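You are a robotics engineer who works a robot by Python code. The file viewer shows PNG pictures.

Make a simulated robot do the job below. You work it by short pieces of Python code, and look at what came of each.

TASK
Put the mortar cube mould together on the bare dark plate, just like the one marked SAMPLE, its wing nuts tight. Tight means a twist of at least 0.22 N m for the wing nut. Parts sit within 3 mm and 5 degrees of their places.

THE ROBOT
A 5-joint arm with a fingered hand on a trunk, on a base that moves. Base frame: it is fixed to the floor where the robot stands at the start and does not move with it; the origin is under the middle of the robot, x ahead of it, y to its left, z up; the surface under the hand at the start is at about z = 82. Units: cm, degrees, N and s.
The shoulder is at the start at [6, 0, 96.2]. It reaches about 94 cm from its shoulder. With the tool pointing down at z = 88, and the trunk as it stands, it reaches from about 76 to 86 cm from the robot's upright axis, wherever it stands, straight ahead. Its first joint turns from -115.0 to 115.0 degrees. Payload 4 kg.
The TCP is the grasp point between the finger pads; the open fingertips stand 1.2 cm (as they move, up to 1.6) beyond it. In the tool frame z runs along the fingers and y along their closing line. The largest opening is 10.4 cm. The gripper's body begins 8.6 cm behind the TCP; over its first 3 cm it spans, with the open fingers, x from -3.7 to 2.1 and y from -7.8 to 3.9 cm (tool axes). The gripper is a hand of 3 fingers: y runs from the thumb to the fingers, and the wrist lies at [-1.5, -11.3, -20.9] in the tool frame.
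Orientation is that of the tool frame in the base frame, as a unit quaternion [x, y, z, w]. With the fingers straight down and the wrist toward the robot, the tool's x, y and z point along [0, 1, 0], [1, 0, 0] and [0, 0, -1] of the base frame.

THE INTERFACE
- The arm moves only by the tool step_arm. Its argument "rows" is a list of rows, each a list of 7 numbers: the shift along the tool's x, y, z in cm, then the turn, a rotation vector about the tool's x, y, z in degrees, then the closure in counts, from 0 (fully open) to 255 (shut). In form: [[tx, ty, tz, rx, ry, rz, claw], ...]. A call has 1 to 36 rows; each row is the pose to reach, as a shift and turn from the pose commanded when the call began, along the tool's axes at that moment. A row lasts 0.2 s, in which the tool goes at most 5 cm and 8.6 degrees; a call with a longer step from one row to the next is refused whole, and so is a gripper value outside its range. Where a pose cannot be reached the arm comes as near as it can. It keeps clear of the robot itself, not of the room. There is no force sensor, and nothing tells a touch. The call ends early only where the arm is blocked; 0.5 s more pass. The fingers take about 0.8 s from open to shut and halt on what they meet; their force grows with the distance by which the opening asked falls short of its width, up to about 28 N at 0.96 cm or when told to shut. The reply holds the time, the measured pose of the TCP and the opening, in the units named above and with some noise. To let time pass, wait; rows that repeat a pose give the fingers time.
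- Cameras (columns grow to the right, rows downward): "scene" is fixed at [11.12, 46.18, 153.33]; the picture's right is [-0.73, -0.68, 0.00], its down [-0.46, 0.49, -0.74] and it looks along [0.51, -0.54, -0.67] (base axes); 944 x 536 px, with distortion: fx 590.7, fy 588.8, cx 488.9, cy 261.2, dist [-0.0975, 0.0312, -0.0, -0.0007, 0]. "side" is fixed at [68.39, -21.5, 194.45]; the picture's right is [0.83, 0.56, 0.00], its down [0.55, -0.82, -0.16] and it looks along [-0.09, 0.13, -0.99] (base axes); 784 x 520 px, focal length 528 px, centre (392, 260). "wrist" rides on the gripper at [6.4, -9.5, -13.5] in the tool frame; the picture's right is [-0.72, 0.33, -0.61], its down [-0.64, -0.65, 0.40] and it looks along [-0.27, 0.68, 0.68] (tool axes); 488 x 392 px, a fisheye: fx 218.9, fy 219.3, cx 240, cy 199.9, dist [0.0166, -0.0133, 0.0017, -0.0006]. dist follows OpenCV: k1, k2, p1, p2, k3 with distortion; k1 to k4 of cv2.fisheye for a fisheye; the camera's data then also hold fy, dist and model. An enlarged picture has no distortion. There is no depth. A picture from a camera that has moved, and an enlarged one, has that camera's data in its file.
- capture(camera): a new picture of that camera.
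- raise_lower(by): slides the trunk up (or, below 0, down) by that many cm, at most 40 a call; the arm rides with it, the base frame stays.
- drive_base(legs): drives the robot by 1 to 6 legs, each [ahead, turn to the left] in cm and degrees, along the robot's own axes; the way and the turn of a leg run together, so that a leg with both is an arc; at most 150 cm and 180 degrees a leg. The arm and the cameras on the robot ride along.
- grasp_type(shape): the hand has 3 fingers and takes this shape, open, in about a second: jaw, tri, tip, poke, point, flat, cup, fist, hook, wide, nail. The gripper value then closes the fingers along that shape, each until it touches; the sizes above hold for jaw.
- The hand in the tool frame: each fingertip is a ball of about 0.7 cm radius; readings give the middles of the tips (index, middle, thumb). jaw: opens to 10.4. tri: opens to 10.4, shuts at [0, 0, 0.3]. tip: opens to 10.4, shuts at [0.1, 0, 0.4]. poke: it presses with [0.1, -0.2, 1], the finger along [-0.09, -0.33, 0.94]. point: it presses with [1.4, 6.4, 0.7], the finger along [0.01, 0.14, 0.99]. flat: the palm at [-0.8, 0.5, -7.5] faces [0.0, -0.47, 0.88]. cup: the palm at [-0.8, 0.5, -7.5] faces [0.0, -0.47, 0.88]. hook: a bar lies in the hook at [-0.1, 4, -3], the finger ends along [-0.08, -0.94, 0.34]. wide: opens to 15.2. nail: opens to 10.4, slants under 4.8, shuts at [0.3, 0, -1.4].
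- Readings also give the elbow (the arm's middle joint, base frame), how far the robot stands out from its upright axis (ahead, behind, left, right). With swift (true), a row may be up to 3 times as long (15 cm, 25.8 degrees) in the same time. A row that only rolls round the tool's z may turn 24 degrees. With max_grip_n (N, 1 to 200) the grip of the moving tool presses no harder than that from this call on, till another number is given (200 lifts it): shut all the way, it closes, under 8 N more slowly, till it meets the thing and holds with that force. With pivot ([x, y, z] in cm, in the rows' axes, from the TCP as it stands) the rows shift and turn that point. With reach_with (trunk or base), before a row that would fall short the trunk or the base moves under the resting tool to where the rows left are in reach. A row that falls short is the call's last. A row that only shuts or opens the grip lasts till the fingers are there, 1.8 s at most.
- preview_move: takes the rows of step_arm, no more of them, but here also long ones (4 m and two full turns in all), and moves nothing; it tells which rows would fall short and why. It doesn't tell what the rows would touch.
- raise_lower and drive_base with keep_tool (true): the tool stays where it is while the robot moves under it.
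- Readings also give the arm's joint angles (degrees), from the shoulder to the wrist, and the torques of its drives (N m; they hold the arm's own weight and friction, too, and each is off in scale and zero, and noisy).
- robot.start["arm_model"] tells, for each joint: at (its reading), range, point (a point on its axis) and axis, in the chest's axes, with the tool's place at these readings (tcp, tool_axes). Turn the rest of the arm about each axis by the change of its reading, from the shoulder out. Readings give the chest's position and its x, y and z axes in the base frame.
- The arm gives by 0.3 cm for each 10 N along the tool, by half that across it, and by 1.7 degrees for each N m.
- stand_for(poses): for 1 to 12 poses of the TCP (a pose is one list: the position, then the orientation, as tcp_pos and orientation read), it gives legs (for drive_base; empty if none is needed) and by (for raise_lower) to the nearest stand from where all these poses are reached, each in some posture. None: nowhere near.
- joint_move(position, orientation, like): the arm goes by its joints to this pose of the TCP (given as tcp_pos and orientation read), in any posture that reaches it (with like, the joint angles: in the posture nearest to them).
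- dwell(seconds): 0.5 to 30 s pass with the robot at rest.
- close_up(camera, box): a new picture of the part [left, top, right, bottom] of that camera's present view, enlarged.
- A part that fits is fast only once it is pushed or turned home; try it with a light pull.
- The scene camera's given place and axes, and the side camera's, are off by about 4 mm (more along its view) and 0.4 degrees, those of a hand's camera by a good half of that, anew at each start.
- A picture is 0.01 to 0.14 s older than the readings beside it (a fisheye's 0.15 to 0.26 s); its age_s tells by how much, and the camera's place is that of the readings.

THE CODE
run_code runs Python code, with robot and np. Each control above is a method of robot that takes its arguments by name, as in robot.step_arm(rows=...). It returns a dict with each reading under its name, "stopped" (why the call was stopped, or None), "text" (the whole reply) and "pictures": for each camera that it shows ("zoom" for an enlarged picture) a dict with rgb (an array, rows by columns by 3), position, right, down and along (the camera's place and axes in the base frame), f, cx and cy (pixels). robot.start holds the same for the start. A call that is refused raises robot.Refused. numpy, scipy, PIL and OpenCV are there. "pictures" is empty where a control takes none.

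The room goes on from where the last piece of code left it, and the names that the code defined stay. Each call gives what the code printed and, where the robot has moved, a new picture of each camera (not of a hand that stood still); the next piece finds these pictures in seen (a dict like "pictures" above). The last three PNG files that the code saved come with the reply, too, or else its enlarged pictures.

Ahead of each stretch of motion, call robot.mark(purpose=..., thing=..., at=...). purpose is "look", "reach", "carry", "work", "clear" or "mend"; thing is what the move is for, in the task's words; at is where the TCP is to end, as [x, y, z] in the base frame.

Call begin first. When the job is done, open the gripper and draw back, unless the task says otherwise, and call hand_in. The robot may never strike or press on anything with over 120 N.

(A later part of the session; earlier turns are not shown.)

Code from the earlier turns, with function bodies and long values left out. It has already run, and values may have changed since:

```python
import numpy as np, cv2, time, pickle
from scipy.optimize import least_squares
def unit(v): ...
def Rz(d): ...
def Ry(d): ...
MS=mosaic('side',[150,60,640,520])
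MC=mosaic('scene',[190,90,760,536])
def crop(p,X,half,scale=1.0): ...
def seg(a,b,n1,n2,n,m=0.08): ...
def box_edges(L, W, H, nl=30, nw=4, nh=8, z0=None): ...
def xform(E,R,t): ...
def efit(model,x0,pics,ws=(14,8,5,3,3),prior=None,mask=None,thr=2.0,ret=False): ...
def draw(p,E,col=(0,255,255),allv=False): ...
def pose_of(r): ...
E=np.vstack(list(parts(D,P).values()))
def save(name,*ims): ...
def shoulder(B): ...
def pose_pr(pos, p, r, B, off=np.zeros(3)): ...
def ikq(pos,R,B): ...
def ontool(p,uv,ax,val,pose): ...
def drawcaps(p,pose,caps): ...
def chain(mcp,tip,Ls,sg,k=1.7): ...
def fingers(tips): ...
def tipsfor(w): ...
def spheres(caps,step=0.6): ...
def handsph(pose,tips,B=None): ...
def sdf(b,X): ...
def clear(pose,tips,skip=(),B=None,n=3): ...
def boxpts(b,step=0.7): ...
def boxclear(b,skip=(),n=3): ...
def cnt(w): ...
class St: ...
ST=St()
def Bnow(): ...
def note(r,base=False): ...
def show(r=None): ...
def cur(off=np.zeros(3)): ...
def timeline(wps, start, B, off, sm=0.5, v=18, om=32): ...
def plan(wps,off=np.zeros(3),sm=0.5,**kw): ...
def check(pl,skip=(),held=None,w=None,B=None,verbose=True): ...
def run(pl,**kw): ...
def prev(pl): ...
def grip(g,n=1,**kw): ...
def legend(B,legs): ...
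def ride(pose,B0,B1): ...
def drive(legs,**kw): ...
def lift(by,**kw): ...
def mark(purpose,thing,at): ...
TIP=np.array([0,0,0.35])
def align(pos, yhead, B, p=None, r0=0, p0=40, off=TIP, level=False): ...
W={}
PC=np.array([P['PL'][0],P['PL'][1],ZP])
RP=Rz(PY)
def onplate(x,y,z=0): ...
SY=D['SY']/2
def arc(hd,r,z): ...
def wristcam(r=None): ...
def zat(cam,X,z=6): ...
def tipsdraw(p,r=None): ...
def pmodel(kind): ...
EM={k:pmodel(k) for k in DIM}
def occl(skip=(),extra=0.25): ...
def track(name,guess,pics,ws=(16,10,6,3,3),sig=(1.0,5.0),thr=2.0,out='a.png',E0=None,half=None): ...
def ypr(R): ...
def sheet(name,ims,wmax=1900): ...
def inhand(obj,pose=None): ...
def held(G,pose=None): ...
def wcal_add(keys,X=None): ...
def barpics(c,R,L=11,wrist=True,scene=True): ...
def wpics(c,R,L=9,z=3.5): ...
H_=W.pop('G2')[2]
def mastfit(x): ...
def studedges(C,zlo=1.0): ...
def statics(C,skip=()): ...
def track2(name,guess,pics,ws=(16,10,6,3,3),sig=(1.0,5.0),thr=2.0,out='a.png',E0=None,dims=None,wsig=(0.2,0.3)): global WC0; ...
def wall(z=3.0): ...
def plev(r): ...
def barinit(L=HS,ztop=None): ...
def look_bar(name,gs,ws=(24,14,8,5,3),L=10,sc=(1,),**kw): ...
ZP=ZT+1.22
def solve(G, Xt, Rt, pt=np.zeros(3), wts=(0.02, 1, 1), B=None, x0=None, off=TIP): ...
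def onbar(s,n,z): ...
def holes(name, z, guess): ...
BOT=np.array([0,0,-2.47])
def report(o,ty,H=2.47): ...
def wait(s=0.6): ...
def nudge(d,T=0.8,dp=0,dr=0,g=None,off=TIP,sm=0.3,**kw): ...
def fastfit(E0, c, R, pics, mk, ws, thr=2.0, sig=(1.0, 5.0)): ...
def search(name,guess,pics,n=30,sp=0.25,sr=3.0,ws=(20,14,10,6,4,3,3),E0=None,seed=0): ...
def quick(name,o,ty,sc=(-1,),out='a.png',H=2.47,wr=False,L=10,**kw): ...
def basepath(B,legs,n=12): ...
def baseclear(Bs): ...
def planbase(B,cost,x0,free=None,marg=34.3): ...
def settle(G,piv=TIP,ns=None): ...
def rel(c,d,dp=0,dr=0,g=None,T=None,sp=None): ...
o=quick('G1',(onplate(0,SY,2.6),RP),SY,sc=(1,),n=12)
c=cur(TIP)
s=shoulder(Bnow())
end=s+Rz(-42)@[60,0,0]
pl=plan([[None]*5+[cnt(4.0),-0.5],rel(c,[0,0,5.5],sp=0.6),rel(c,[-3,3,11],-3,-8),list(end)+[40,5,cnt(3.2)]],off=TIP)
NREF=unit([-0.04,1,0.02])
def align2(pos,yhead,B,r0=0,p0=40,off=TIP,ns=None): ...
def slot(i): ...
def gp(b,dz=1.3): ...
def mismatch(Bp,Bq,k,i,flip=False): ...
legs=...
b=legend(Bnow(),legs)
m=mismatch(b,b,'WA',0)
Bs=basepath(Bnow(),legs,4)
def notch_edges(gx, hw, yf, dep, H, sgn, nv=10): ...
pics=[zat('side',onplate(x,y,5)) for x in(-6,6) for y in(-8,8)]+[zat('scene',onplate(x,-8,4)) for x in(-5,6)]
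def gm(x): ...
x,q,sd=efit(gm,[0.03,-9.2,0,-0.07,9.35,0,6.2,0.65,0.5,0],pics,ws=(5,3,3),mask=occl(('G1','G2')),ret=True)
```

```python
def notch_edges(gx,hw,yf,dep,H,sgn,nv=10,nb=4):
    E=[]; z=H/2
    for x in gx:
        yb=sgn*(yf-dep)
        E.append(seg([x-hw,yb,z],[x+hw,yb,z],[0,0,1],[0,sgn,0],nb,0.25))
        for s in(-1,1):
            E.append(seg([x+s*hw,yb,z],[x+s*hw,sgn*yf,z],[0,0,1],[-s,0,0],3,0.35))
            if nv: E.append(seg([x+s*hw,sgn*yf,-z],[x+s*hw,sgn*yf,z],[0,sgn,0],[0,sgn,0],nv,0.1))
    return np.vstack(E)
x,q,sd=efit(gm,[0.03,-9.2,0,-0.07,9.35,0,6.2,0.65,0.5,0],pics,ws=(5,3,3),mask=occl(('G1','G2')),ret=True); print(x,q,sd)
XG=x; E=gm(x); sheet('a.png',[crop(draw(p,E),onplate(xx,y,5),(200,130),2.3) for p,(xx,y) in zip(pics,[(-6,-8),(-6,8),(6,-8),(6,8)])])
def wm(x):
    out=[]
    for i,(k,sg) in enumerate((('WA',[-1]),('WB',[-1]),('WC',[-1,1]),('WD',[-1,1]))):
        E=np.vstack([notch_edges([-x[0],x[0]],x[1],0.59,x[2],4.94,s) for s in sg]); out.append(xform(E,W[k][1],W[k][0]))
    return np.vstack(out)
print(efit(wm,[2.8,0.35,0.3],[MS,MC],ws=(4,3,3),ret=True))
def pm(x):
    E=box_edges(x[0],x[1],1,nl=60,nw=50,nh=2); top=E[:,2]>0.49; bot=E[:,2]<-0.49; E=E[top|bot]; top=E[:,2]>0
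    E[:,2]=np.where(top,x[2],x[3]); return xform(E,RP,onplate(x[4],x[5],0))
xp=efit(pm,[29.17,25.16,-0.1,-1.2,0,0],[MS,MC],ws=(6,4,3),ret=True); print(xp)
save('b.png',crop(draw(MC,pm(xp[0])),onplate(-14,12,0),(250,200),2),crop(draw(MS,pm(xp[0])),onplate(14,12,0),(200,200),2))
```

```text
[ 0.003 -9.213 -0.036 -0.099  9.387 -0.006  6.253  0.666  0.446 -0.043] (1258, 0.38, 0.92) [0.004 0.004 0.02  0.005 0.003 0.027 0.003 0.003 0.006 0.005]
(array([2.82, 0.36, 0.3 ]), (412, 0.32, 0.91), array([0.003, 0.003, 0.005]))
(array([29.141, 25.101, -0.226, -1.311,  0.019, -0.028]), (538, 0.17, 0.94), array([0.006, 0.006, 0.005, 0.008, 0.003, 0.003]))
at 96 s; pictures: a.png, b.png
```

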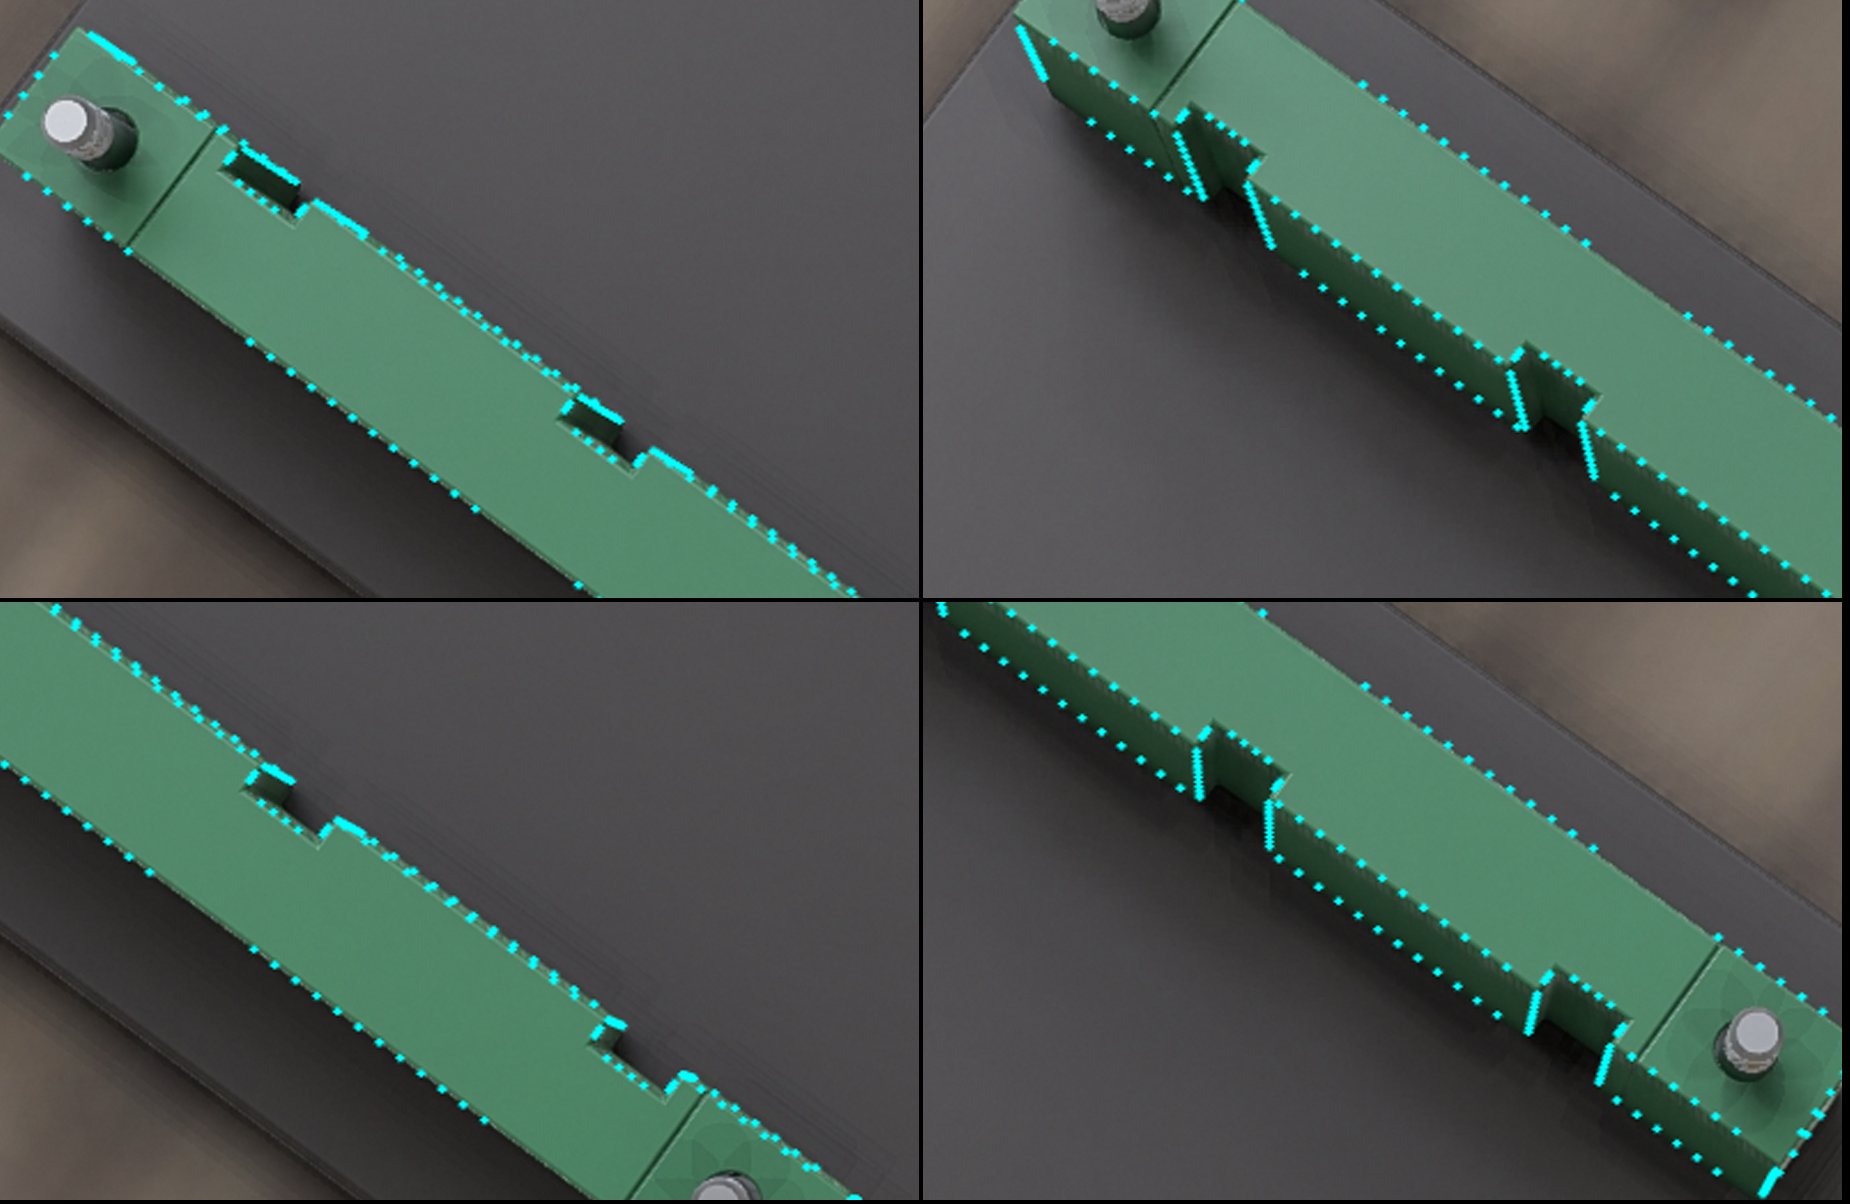

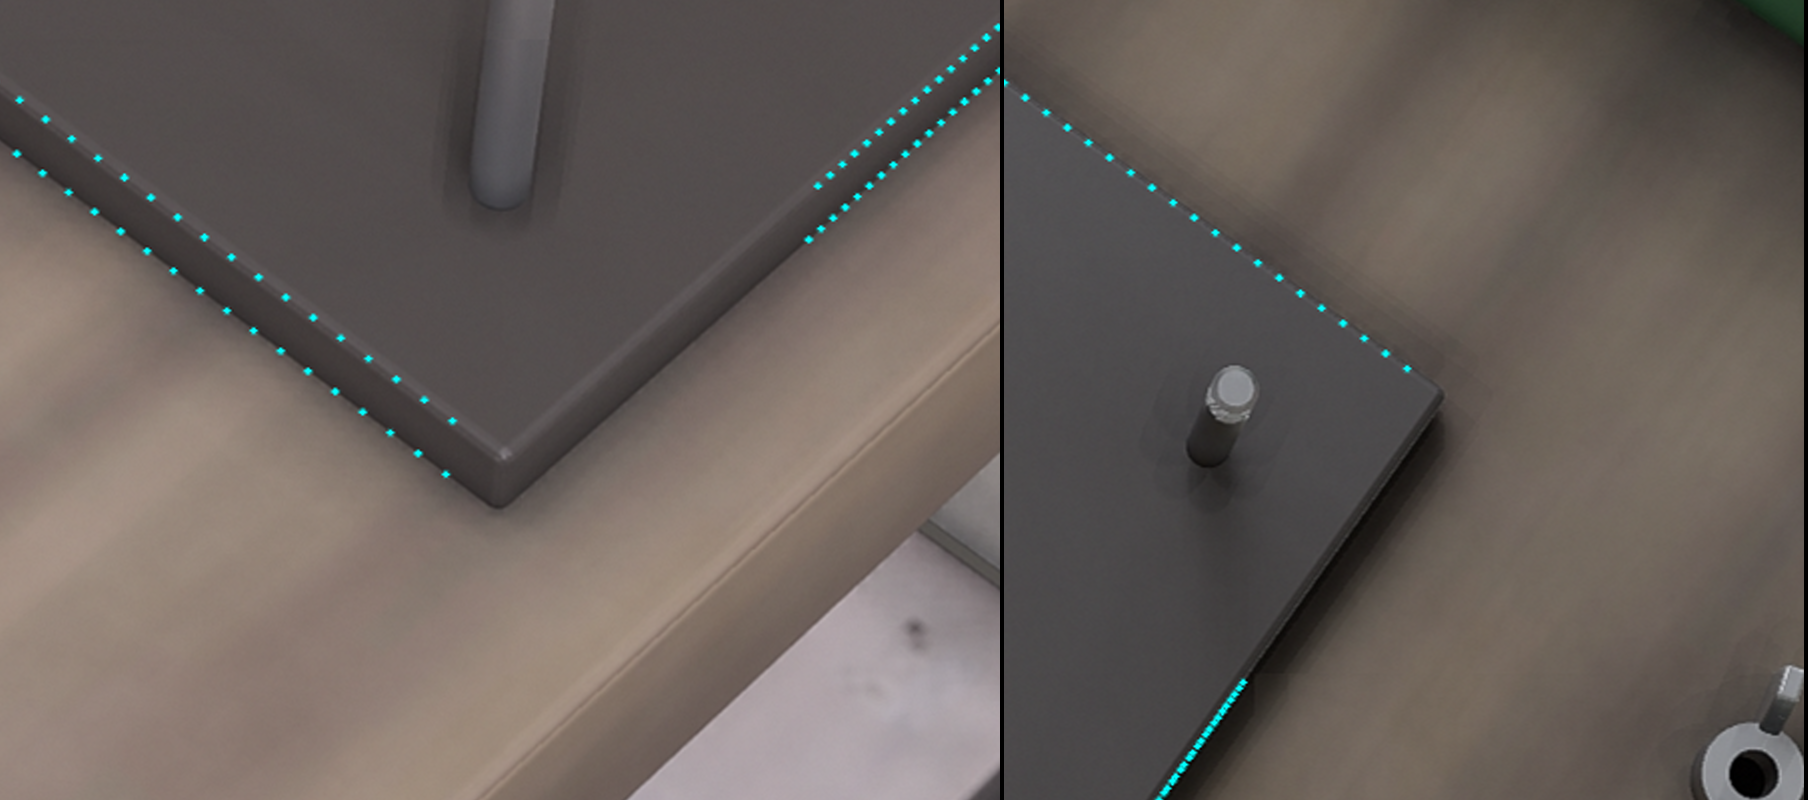

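```python
W['G2']=(onplate(XG[0],XG[1],2.47+XG[9]),RP@Rz(XG[2]),H_); W['G1']=(onplate(XG[3],XG[4],2.47+XG[9]),RP@Rz(XG[5]),H_)
PITCH=6.253; EPL=pm(xp[0]); ZTOP=ZP+4.94+XG[9]
GX=np.array([-1.5,-0.5,0.5,1.5])*PITCH
NOT={'G2':notch_edges(GX,0.666,1.1,0.45,4.94,1),'G1':notch_edges(GX,0.666,1.1,0.45,4.94,-1)}
for k,sg in(('WA',[-1]),('WB',[-1]),('WC',[-1,1]),('WD',[-1,1])): NOT[k]=np.vstack([notch_edges([-2.82,2.82],0.36,0.59,0.3,4.94,s,nv=8,nb=3) for s in sg])
def emodel(k): return np.vstack([EM[k[0]],NOT[k]]) if k in NOT else EM[k[0]]
def statics(C,skip=()): return np.vstack([EPL,studedges(C,5.3)]+[xform(emodel(k),b[1],b[0]) for k,b in W.items() if k[0] in EM and k not in skip])
def slot(i): return onplate(GX[i]-0.048,0.087,2.47+XG[9])
RSLOT=RP@Rz(90.34)
s=shoulder(Bnow()); wa=gp(W['WA']); mark('reach','long wall (outer, near slot)',wa)
def polar(hd,r,z): return list((s+Rz(hd)@[r,0,0])[:2])+[z]
pl=plan([polar(-24,56,102)+[39.5,-8,None],polar(-5,53,102)+[39.2,-18.8,None]],off=TIP,v=22); check(pl); run(pl)
Bs=basepath(Bnow(),legs,2); print([ride(ST.cmd,Bnow(),b_)[0] for b_ in Bs])
drive(legs); B=Bnow()
m=mismatch(B,B,'WA',0); print(m[:3]); x=m[1]
pl=plan([list(wa+[-2,-1,11])+[x[0],x[1],None],list(wa+[0,0,5.5])+[x[0],x[1],None,0.7],list(wa+[0,0,2.6])+[x[0],x[1],None,0.45]],off=TIP); check(pl,w=3.2); prev(pl)
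```

```text
rows 12 joint margin 21.9 q_end [-54.869   3.934 103.045  33.826 -18.8  ] hand [(16.65, 'n1', 1), (17.08, 'A0', 3), (18.5, 'R1', 4), (19.33, 'table', 0), (22.44, 'A1', 6)] held []
t 99.2 tcp [ 49.69  50.42 102.3 ] err [ 0.027  0.084 -0.043] [-0.077  0.501 -0.042] w 3.2 q [-54.9   4.3 102.6  34.3 -18.8] tq [ -0.18 -10.99  -8.57  -0.72   0.12] B [ -6.106  60.096  96.175 -60.107] tips [[0.65, 2.26, 0.42], [-1.12, 2.25, 0.5], [0.0, -2.32, 0.35]]
[array([ 43.94 ,  33.623, 102.343]), array([ 33.346,  19.488, 102.343]), array([ 41.772,  11.33 , 102.343]), array([ 51.84 ,   5.313, 102.343]), array([ 53.443, -10.366, 102.343]), array([ 53.625, -26.127, 102.343])]
wanted [  4.474   1.974  96.175 -79.937] got [  4.28    1.73   96.28  -80.561] [4.32, 1.86, -80.4]
t 105.0 tcp [ 53.18 -26.77 102.3 ] err [ 0.055  0.07  -0.043] [ 0.254  0.174 -0.025] w 3.2 q [-55.    4.3 102.6  34.2 -18.7] tq [  0.68 -11.47  -8.3   -0.71   0.08] B [  4.28    1.73   96.28  -80.561] tips [[0.65, 2.26, 0.42], [-1.12, 2.25, 0.5], [0.0, -2.32, 0.35]]
(np.float64(-0.5357882012782311), array([ 39.16 , -18.535]), [np.float64(44.578574120855066), np.float64(-14.061768480700694), np.float64(86.79727410765997), np.float64(39.683975725642796), np.float64(-18.35549812065474)])
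rows 13 joint margin 22.9 q_end [-65.971  39.127  74.897  26.821 -18.535] hand [(1.4, 'WA', 12), (3.04, 'G2', 12), (3.68, 'sFR', 11), (4.99, 'plate', 12), (9.43, 'sample', 3)] held []
every row is in reach
at 105 s; pictures: scene, wrist, side
```

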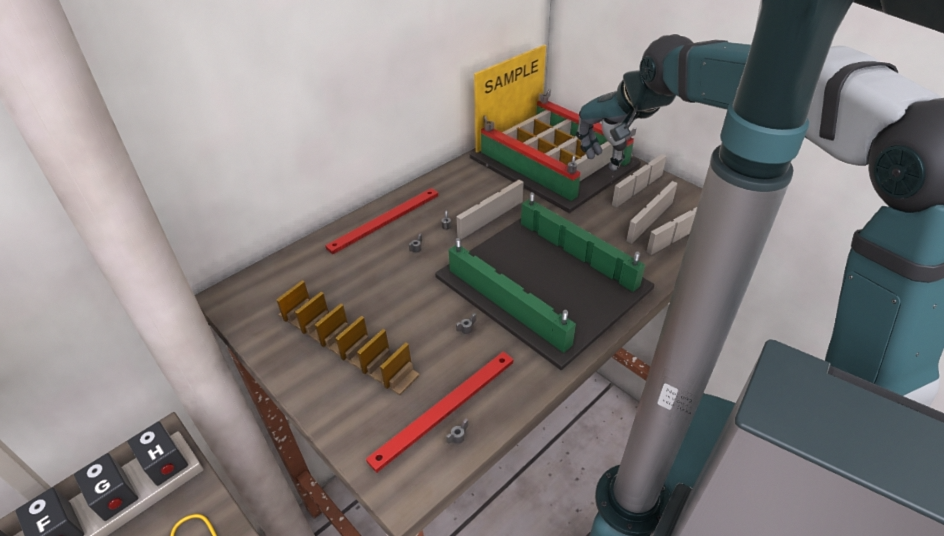

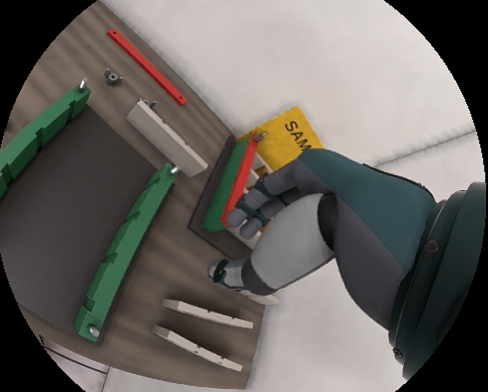

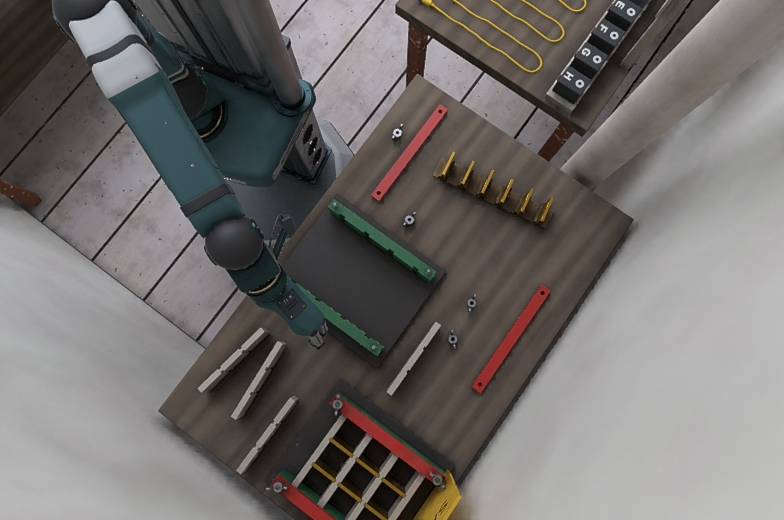

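```python
run(pl)
def err(): return pose_of(ST.last)[0]-ST.cmd[0]
sheet('b.png',[tipsdraw(draw(p,xform(EM['W'],W['WA'][1],W['WA'][0]))) for p in[zat('side',wa+[0,0,2]),zat('scene',wa+[0,0,2])]])
run(plan([list(wa-err())+[None,None,None,0.35]],off=TIP,sm=0.4)); grip(255,1,max_grip_n=14)
HW=W['WA'][2]
def wpics(o,L=5.5,sc=True): return [zat('side',o[0]+o[1]@[s*L,0,0]) for s in(-1,1)]+([zat('scene',o[0]+o[1]@[s*L,0,0]) for s in(-1,1)] if sc else [])
def wlook(k,o,i=None,wr=False,n=10,out='a.png',**kw):
    g=o[0] if isinstance(o,list) else o
    pics=wpics(g)+(wall() if wr else []); E0=emodel(k); o=search(k,o,pics,n=n,E0=E0,**kw); o=track2(k,o,pics,ws=(4,3),out=out,E0=E0)
    if i is not None:
        sg=np.sign((RP.T@o[1])[1,0])
        for s in(1,-1):
            X=RP.T@(o[0]+o[1]@[sg*s*8.55,0,-2.47]-PC); T=RP.T@(slot(i)+RSLOT@[s*8.55,0,2.47]-PC); print(' end','L' if s>0 else 'R','bottom off',X-T)
        up=RP.T@o[1][:,2]; print(' lean x',np.degrees(np.arcsin(up[0])),'lean y',np.degrees(np.arcsin(up[1])))
    return o
o=wlook('WA',W['WA'],n=4)
```

```text
t 108.7 tcp [ 73.14 -21.52  88.52] err [-0.056  0.04  -0.043] [0.059 0.518 0.058] w 3.2 q [-65.9  39.4  74.2  27.7 -18.6] tq [  0.54 -20.51  -7.95  -0.69   0.1 ] B [  4.28    1.73   96.28  -80.549] tips [[0.65, 2.26, 0.42], [-1.12, 2.25, 0.5], [0.0, -2.32, 0.35]]
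t 110.0 tcp [ 73.22 -21.41  85.95] err [-0.031  0.19  -0.056] [0.059 0.518 0.079] w 3.2 q [-65.9  41.2  75.5  24.6 -18.6] tq [ -0.17 -20.23  -8.3   -0.71   0.11] B [  4.28    1.73   96.28  -80.546] tips [[0.65, 2.26, 0.42], [-1.12, 2.25, 0.5], [0.0, -2.32, 0.35]]
t 111.5 tcp [ 73.34 -21.52  85.95] err [ 0.089  0.08  -0.056] [0.059 0.518 0.079] w 0.64 q [-66.   41.2  75.5  24.6 -18.6] tq [  0.89 -20.02  -7.59  -0.5    0.1 ] B [  4.282   1.732  96.28  -80.542] tips [[0.6, 0.91, 0.54], [-1.11, 0.99, 0.42], [0.01, -1.5, 0.27]]
WA c [ 73.108 -21.656  84.324] plate [19.377 -6.331  1.254] ypr [90.12  -0.081 -2.346] moved [-0.    -0.    -0.     0.011  0.008  0.005] sd [0.007 0.007 0.008 0.062 0.086 0.041] fit 377 1.0 12 1.0 wcam [-0.249  0.437  0.274  0.047  0.306  0.131]
at 112 s; pictures: scene, wrist, side, b.png, a.png
```

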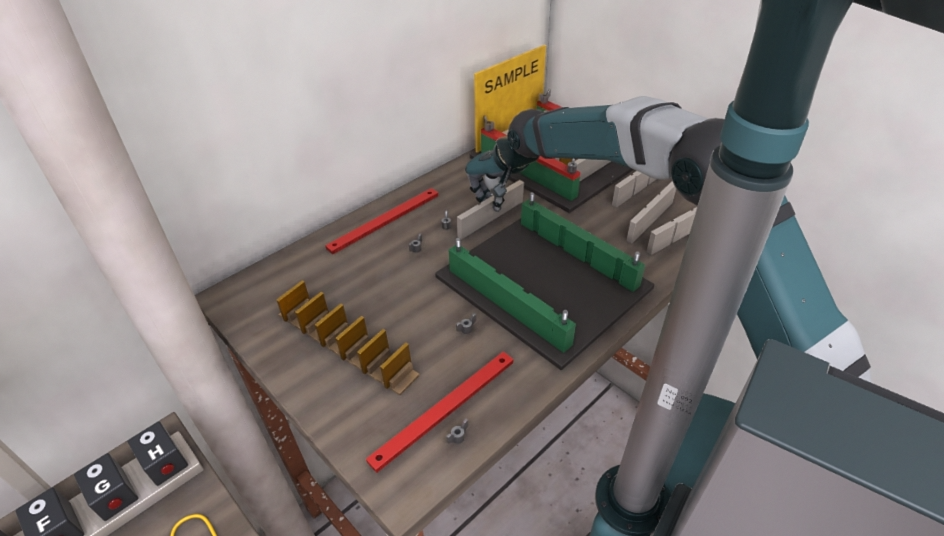

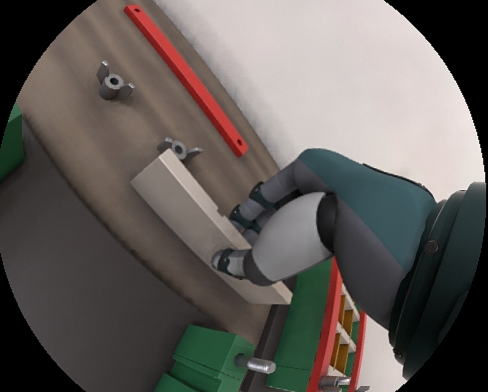

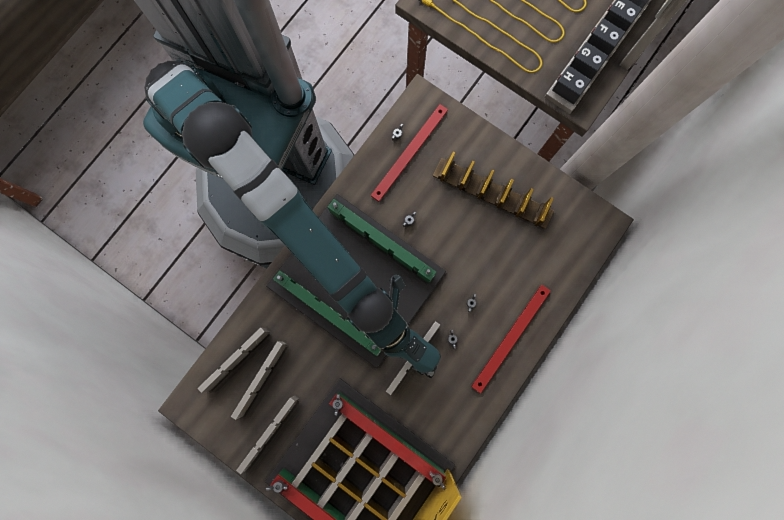

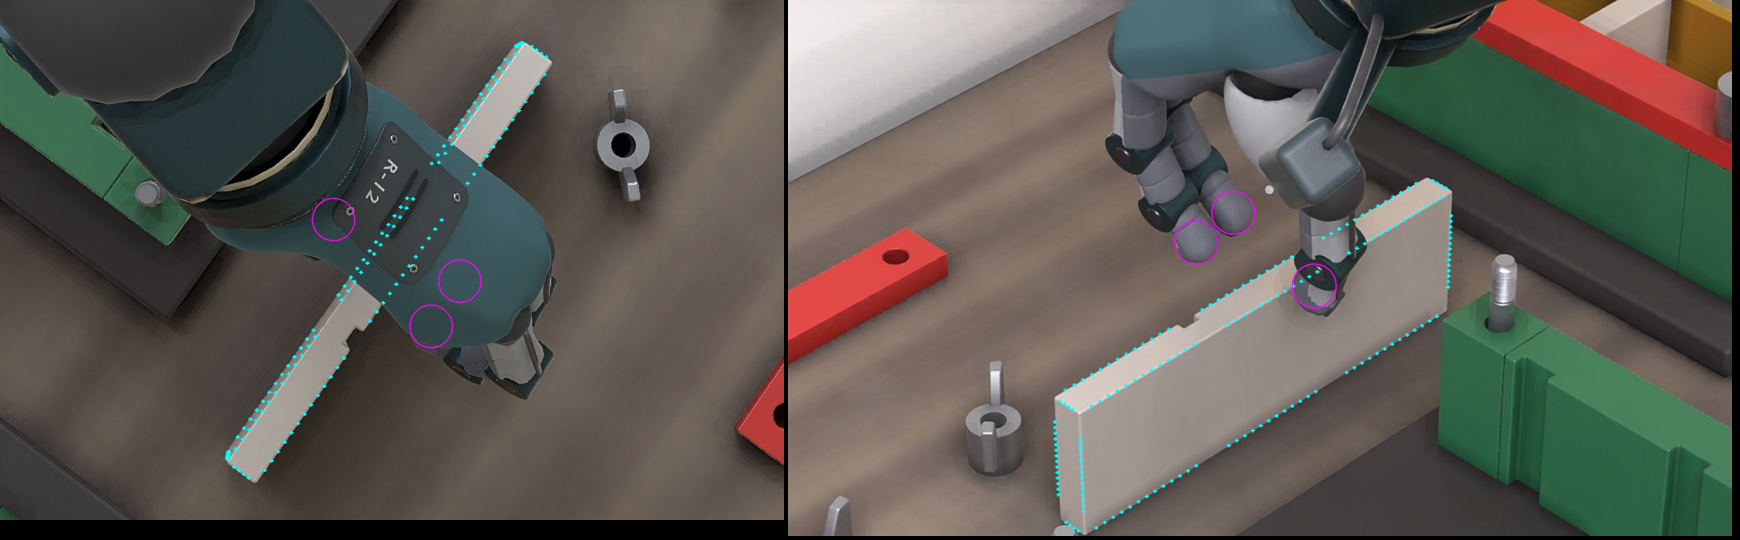

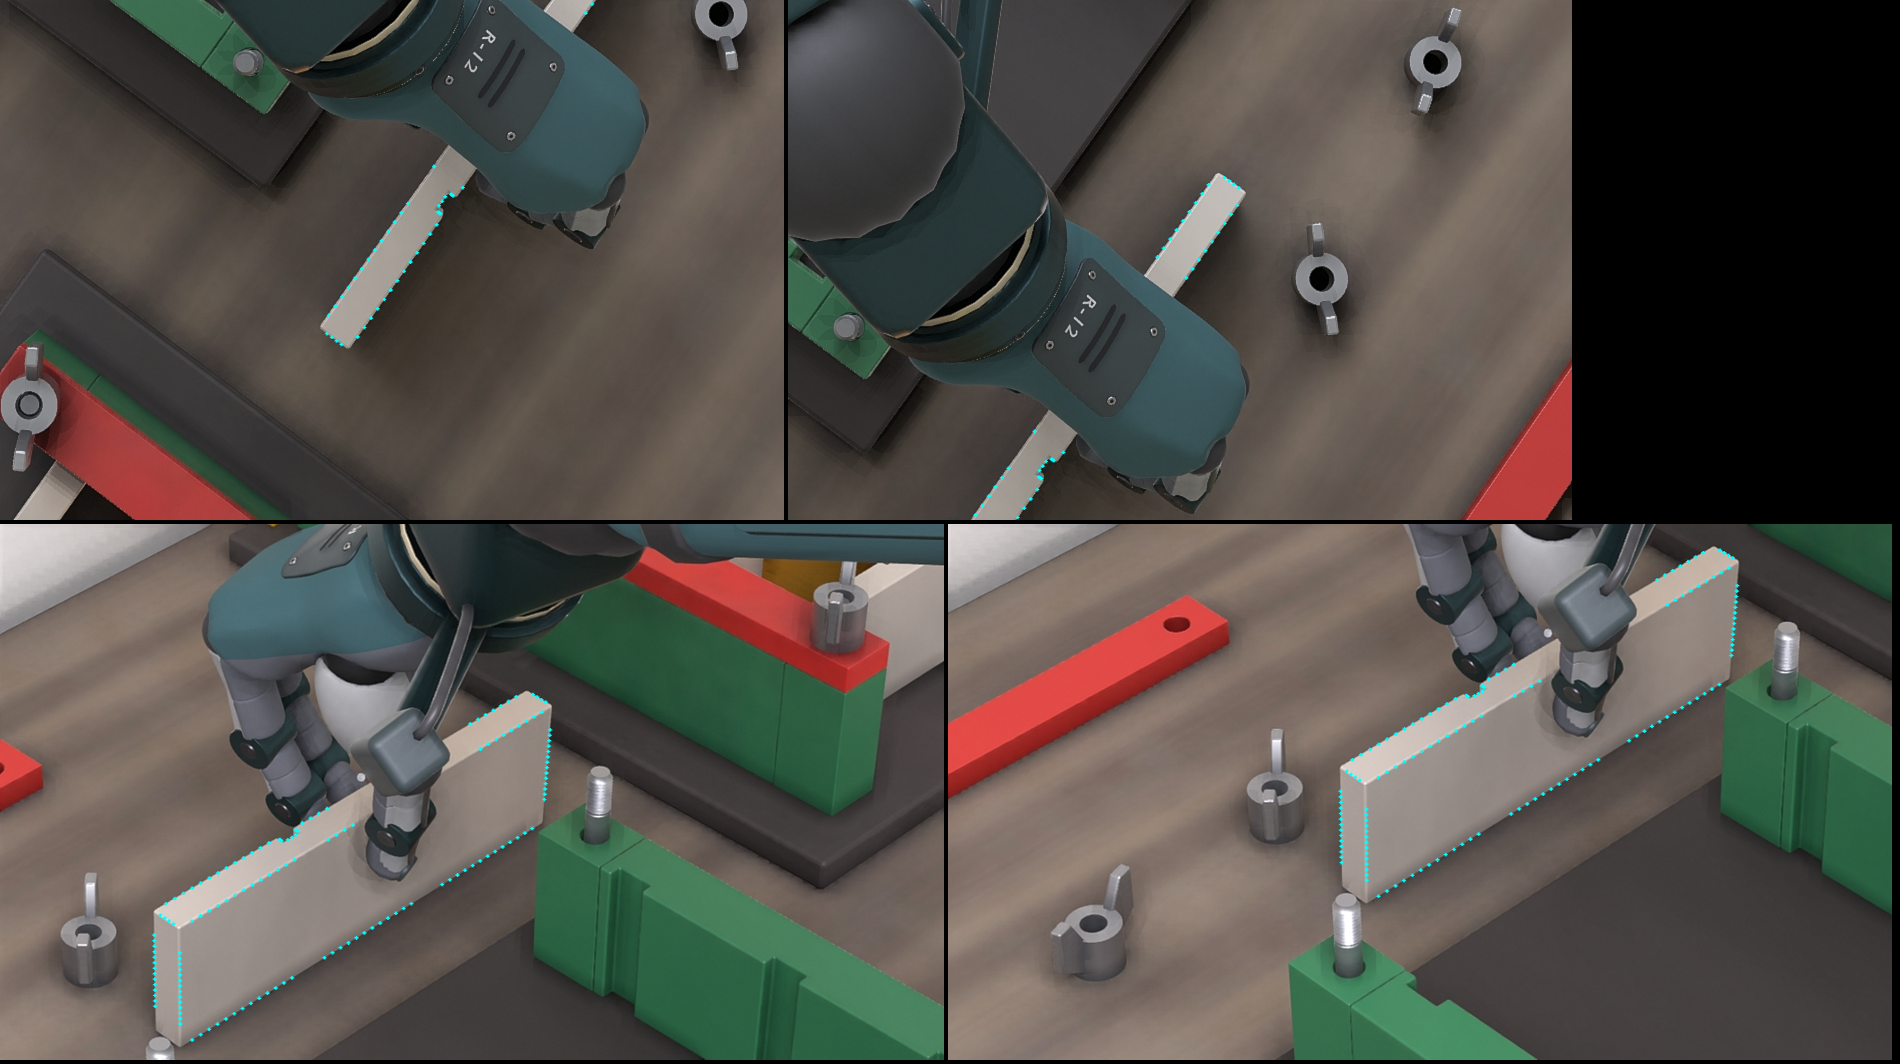

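```python
G=inhand(o); W.pop('WA'); c=cur(TIP)
def whover(G,i,h,flip=False,tilt=0,x0=None,B=None):
    Rt=RSLOT@Ry(tilt)@(Rz(180) if flip else np.eye(3))
    return solve(G,slot(i)+[0,0,2.47+h],Rt,BOT,x0=x0,B=B)
w,e,t=whover(G,0,0.8); print(np.array(w),e)
mark('carry','long wall (outer, near slot)',np.array(w[:3])-[0,0,5.8])
zc=c[2]+10.0
pl=plan([rel(c,[0,0,0.7],T=0.6),rel(c,[0,0,4],sp=0.5),[c[0]-1.5,c[1]+0.5,zc,None,None,None,0.7],[w[0]+10,w[1]-1.5,zc,w[3],w[4],None,0.85],[w[0]+1.5,w[1],w[2]+1.2,w[3],w[4],None,0.6],w+[None,0.2]],off=TIP,sm=0.6)
check(pl,held=(G[0],G[1],HW),w=1.0,skip=('table',)); prev(pl); run(pl)
o=wlook('WA',held(G),0)
```

```text
[ 44.623 -14.071  92.574  39.373 -18.584] [-2.547 -0.005  0.003]
rows 23 joint margin 6.9 q_end [-66.116 -11.131 135.193  16.571 -18.584] hand [(3.21, 'G2', 0), (3.78, 'plate', 0), (4.05, 'sFR', 0), (4.66, 'n4', 0), (8.07, 'G1', 22)] held [(0.77, 'G1', 22), (0.77, 'G2', 22), (1.19, 'sNL', 22), (1.4, 'sFR', 10), (2.14, 'n4', 0)]
every row is in reach
t 116.4 tcp [ 44.57 -13.94  92.92] err [-0.048  0.06   0.003] [0.051 0.337 0.137] w 0.57 q [-66.2 -11.  134.9  17.1 -18.6] tq [ 0.55 -7.31 -8.86 -1.11  0.11] B [  4.284   1.732  96.28  -80.541] tips [[0.5, 0.9, 0.39], [-1.18, 0.75, 0.41], [-0.03, -1.34, 0.3]]
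WA c [ 44.28  -14.02   91.283] plate [-9.74   0.117  8.213] ypr [88.459  0.405 -1.25 ] moved [-0.001 -0.003 -0.003  0.017 -0.002 -0.027] sd [0.003 0.007 0.007 0.081 0.064 0.034] fit 378 0.94 12 1.0 wcam [-0.249  0.437  0.274  0.047  0.306  0.131]
 end L bottom off [0.021 0.007 0.786]
 end R bottom off [-0.54   0.014  0.907]
 lean x -1.2386475666036476 lean y 0.4385210194491988
at 116 s; pictures: scene, wrist, side, a.png
```

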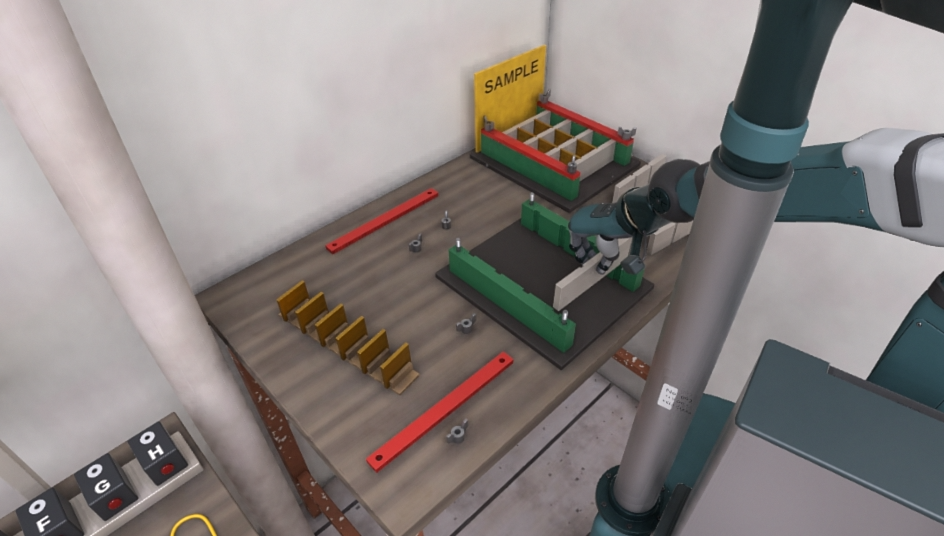

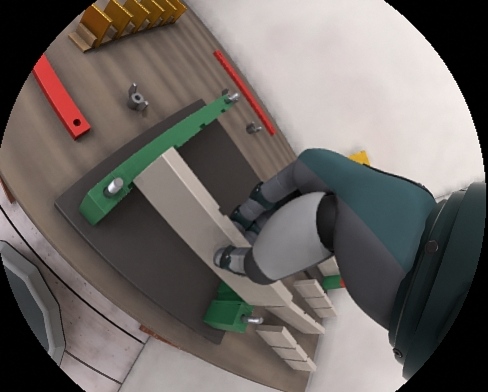

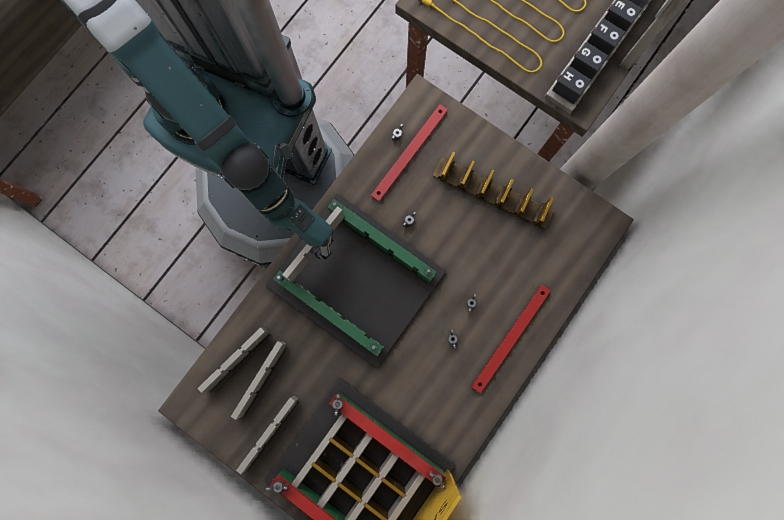

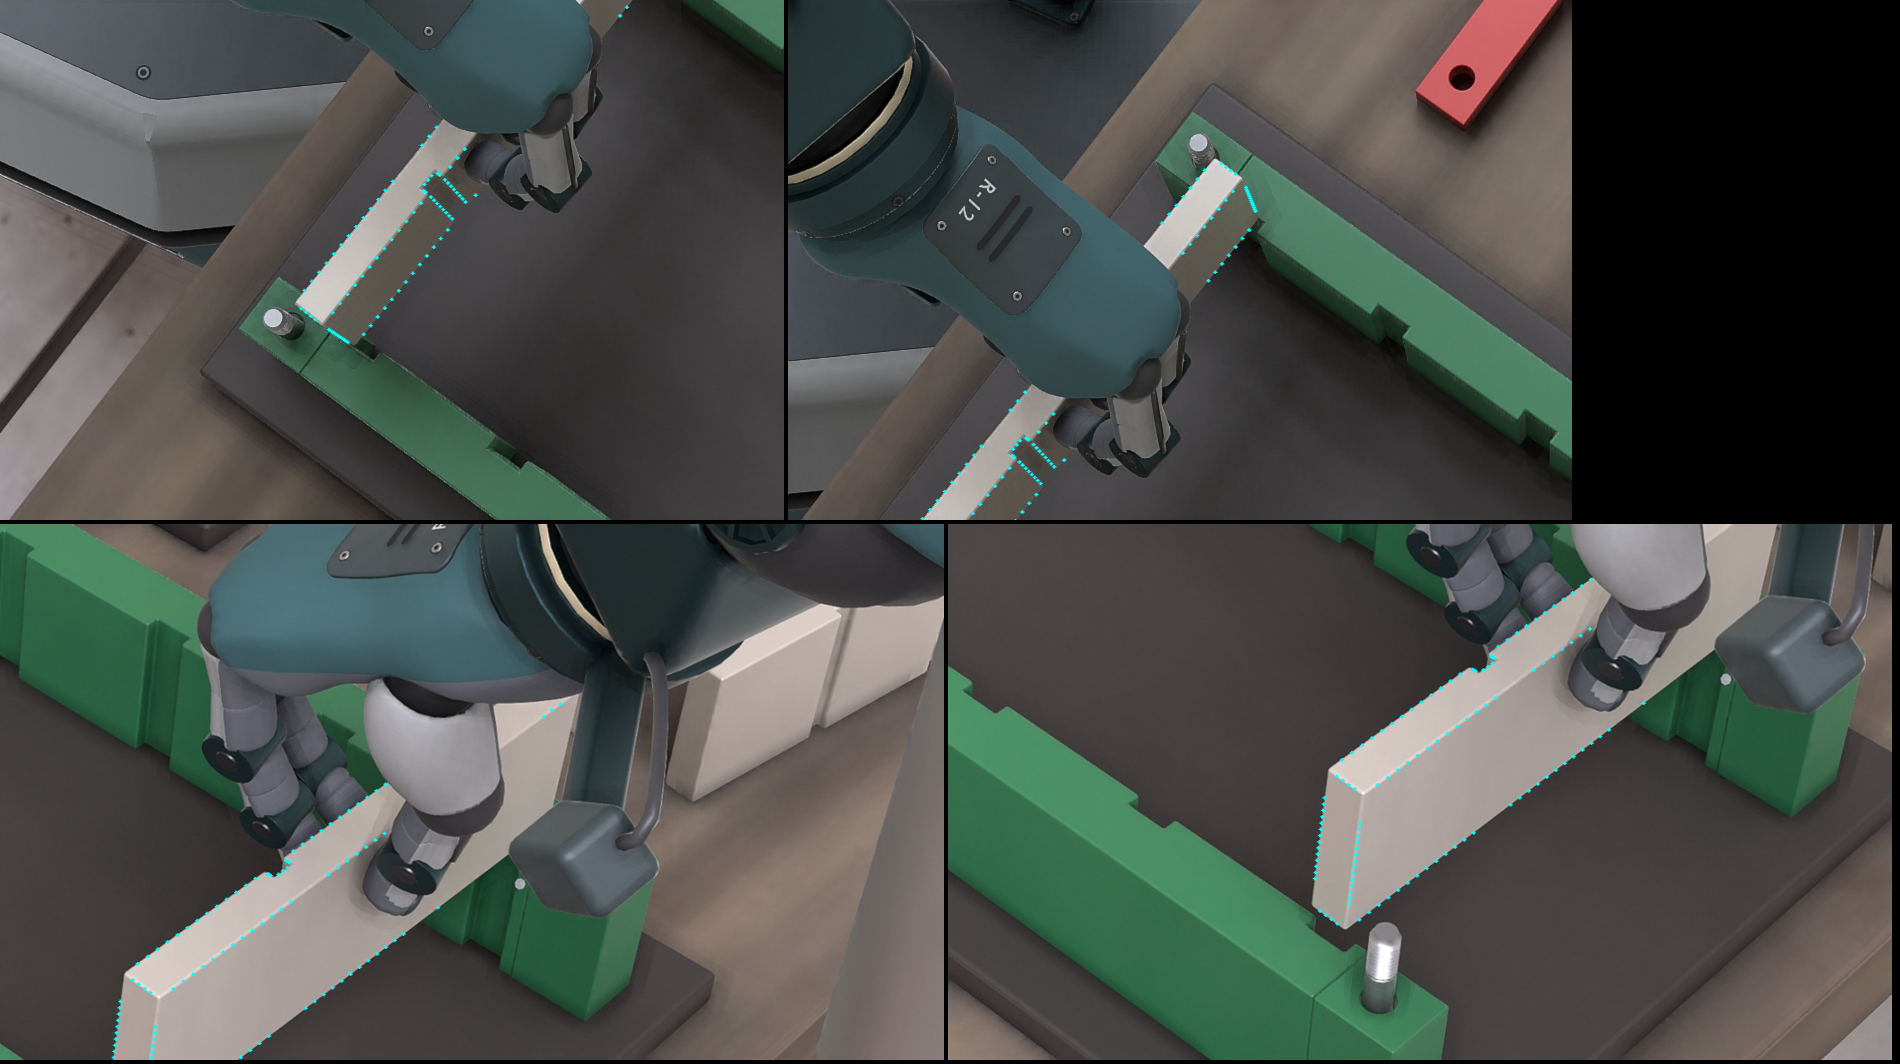

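```python
G=inhand(o); w,e,t=whover(G,0,0.33,tilt=1.2); print(np.array(w),e)
run(plan([w+[None,-0.7]],off=TIP,sm=0.5)); o=wlook('WA',held(G),0,n=6)
```

```text
[ 45.016 -14.035  92.045  37.551 -20.474] [ 0.766  0.001 -0.001]
t 117.8 tcp [ 44.95 -13.83  92.5 ] err [-0.071  0.13   0.113] [ 0.072 -0.095 -0.175] w 0.57 q [-66.5  -9.2 133.5  18.1 -20.2] tq [ 0.54 -7.51 -8.9  -1.09  0.12] B [  4.285   1.732  96.28  -80.541] tips [[0.5, 0.9, 0.39], [-1.18, 0.75, 0.41], [-0.03, -1.34, 0.3]]
WA c [ 44.674 -14.061  90.832] plate [-9.344  0.091  7.762] ypr [90.047  1.048  0.329] moved [ 0.    -0.     0.002 -0.017 -0.005  0.006] sd [0.003 0.007 0.007 0.081 0.062 0.035] fit 379 0.94 12 1.0 wcam [-0.249  0.437  0.274  0.047  0.306  0.131]
 end L bottom off [ 0.113 -0.042  0.239]
 end R bottom off [ 0.026 -0.04   0.552]
 lean x 0.3285273835891802 lean y 1.0477698561462778
at 118 s; pictures: scene, wrist, side, a.png
```

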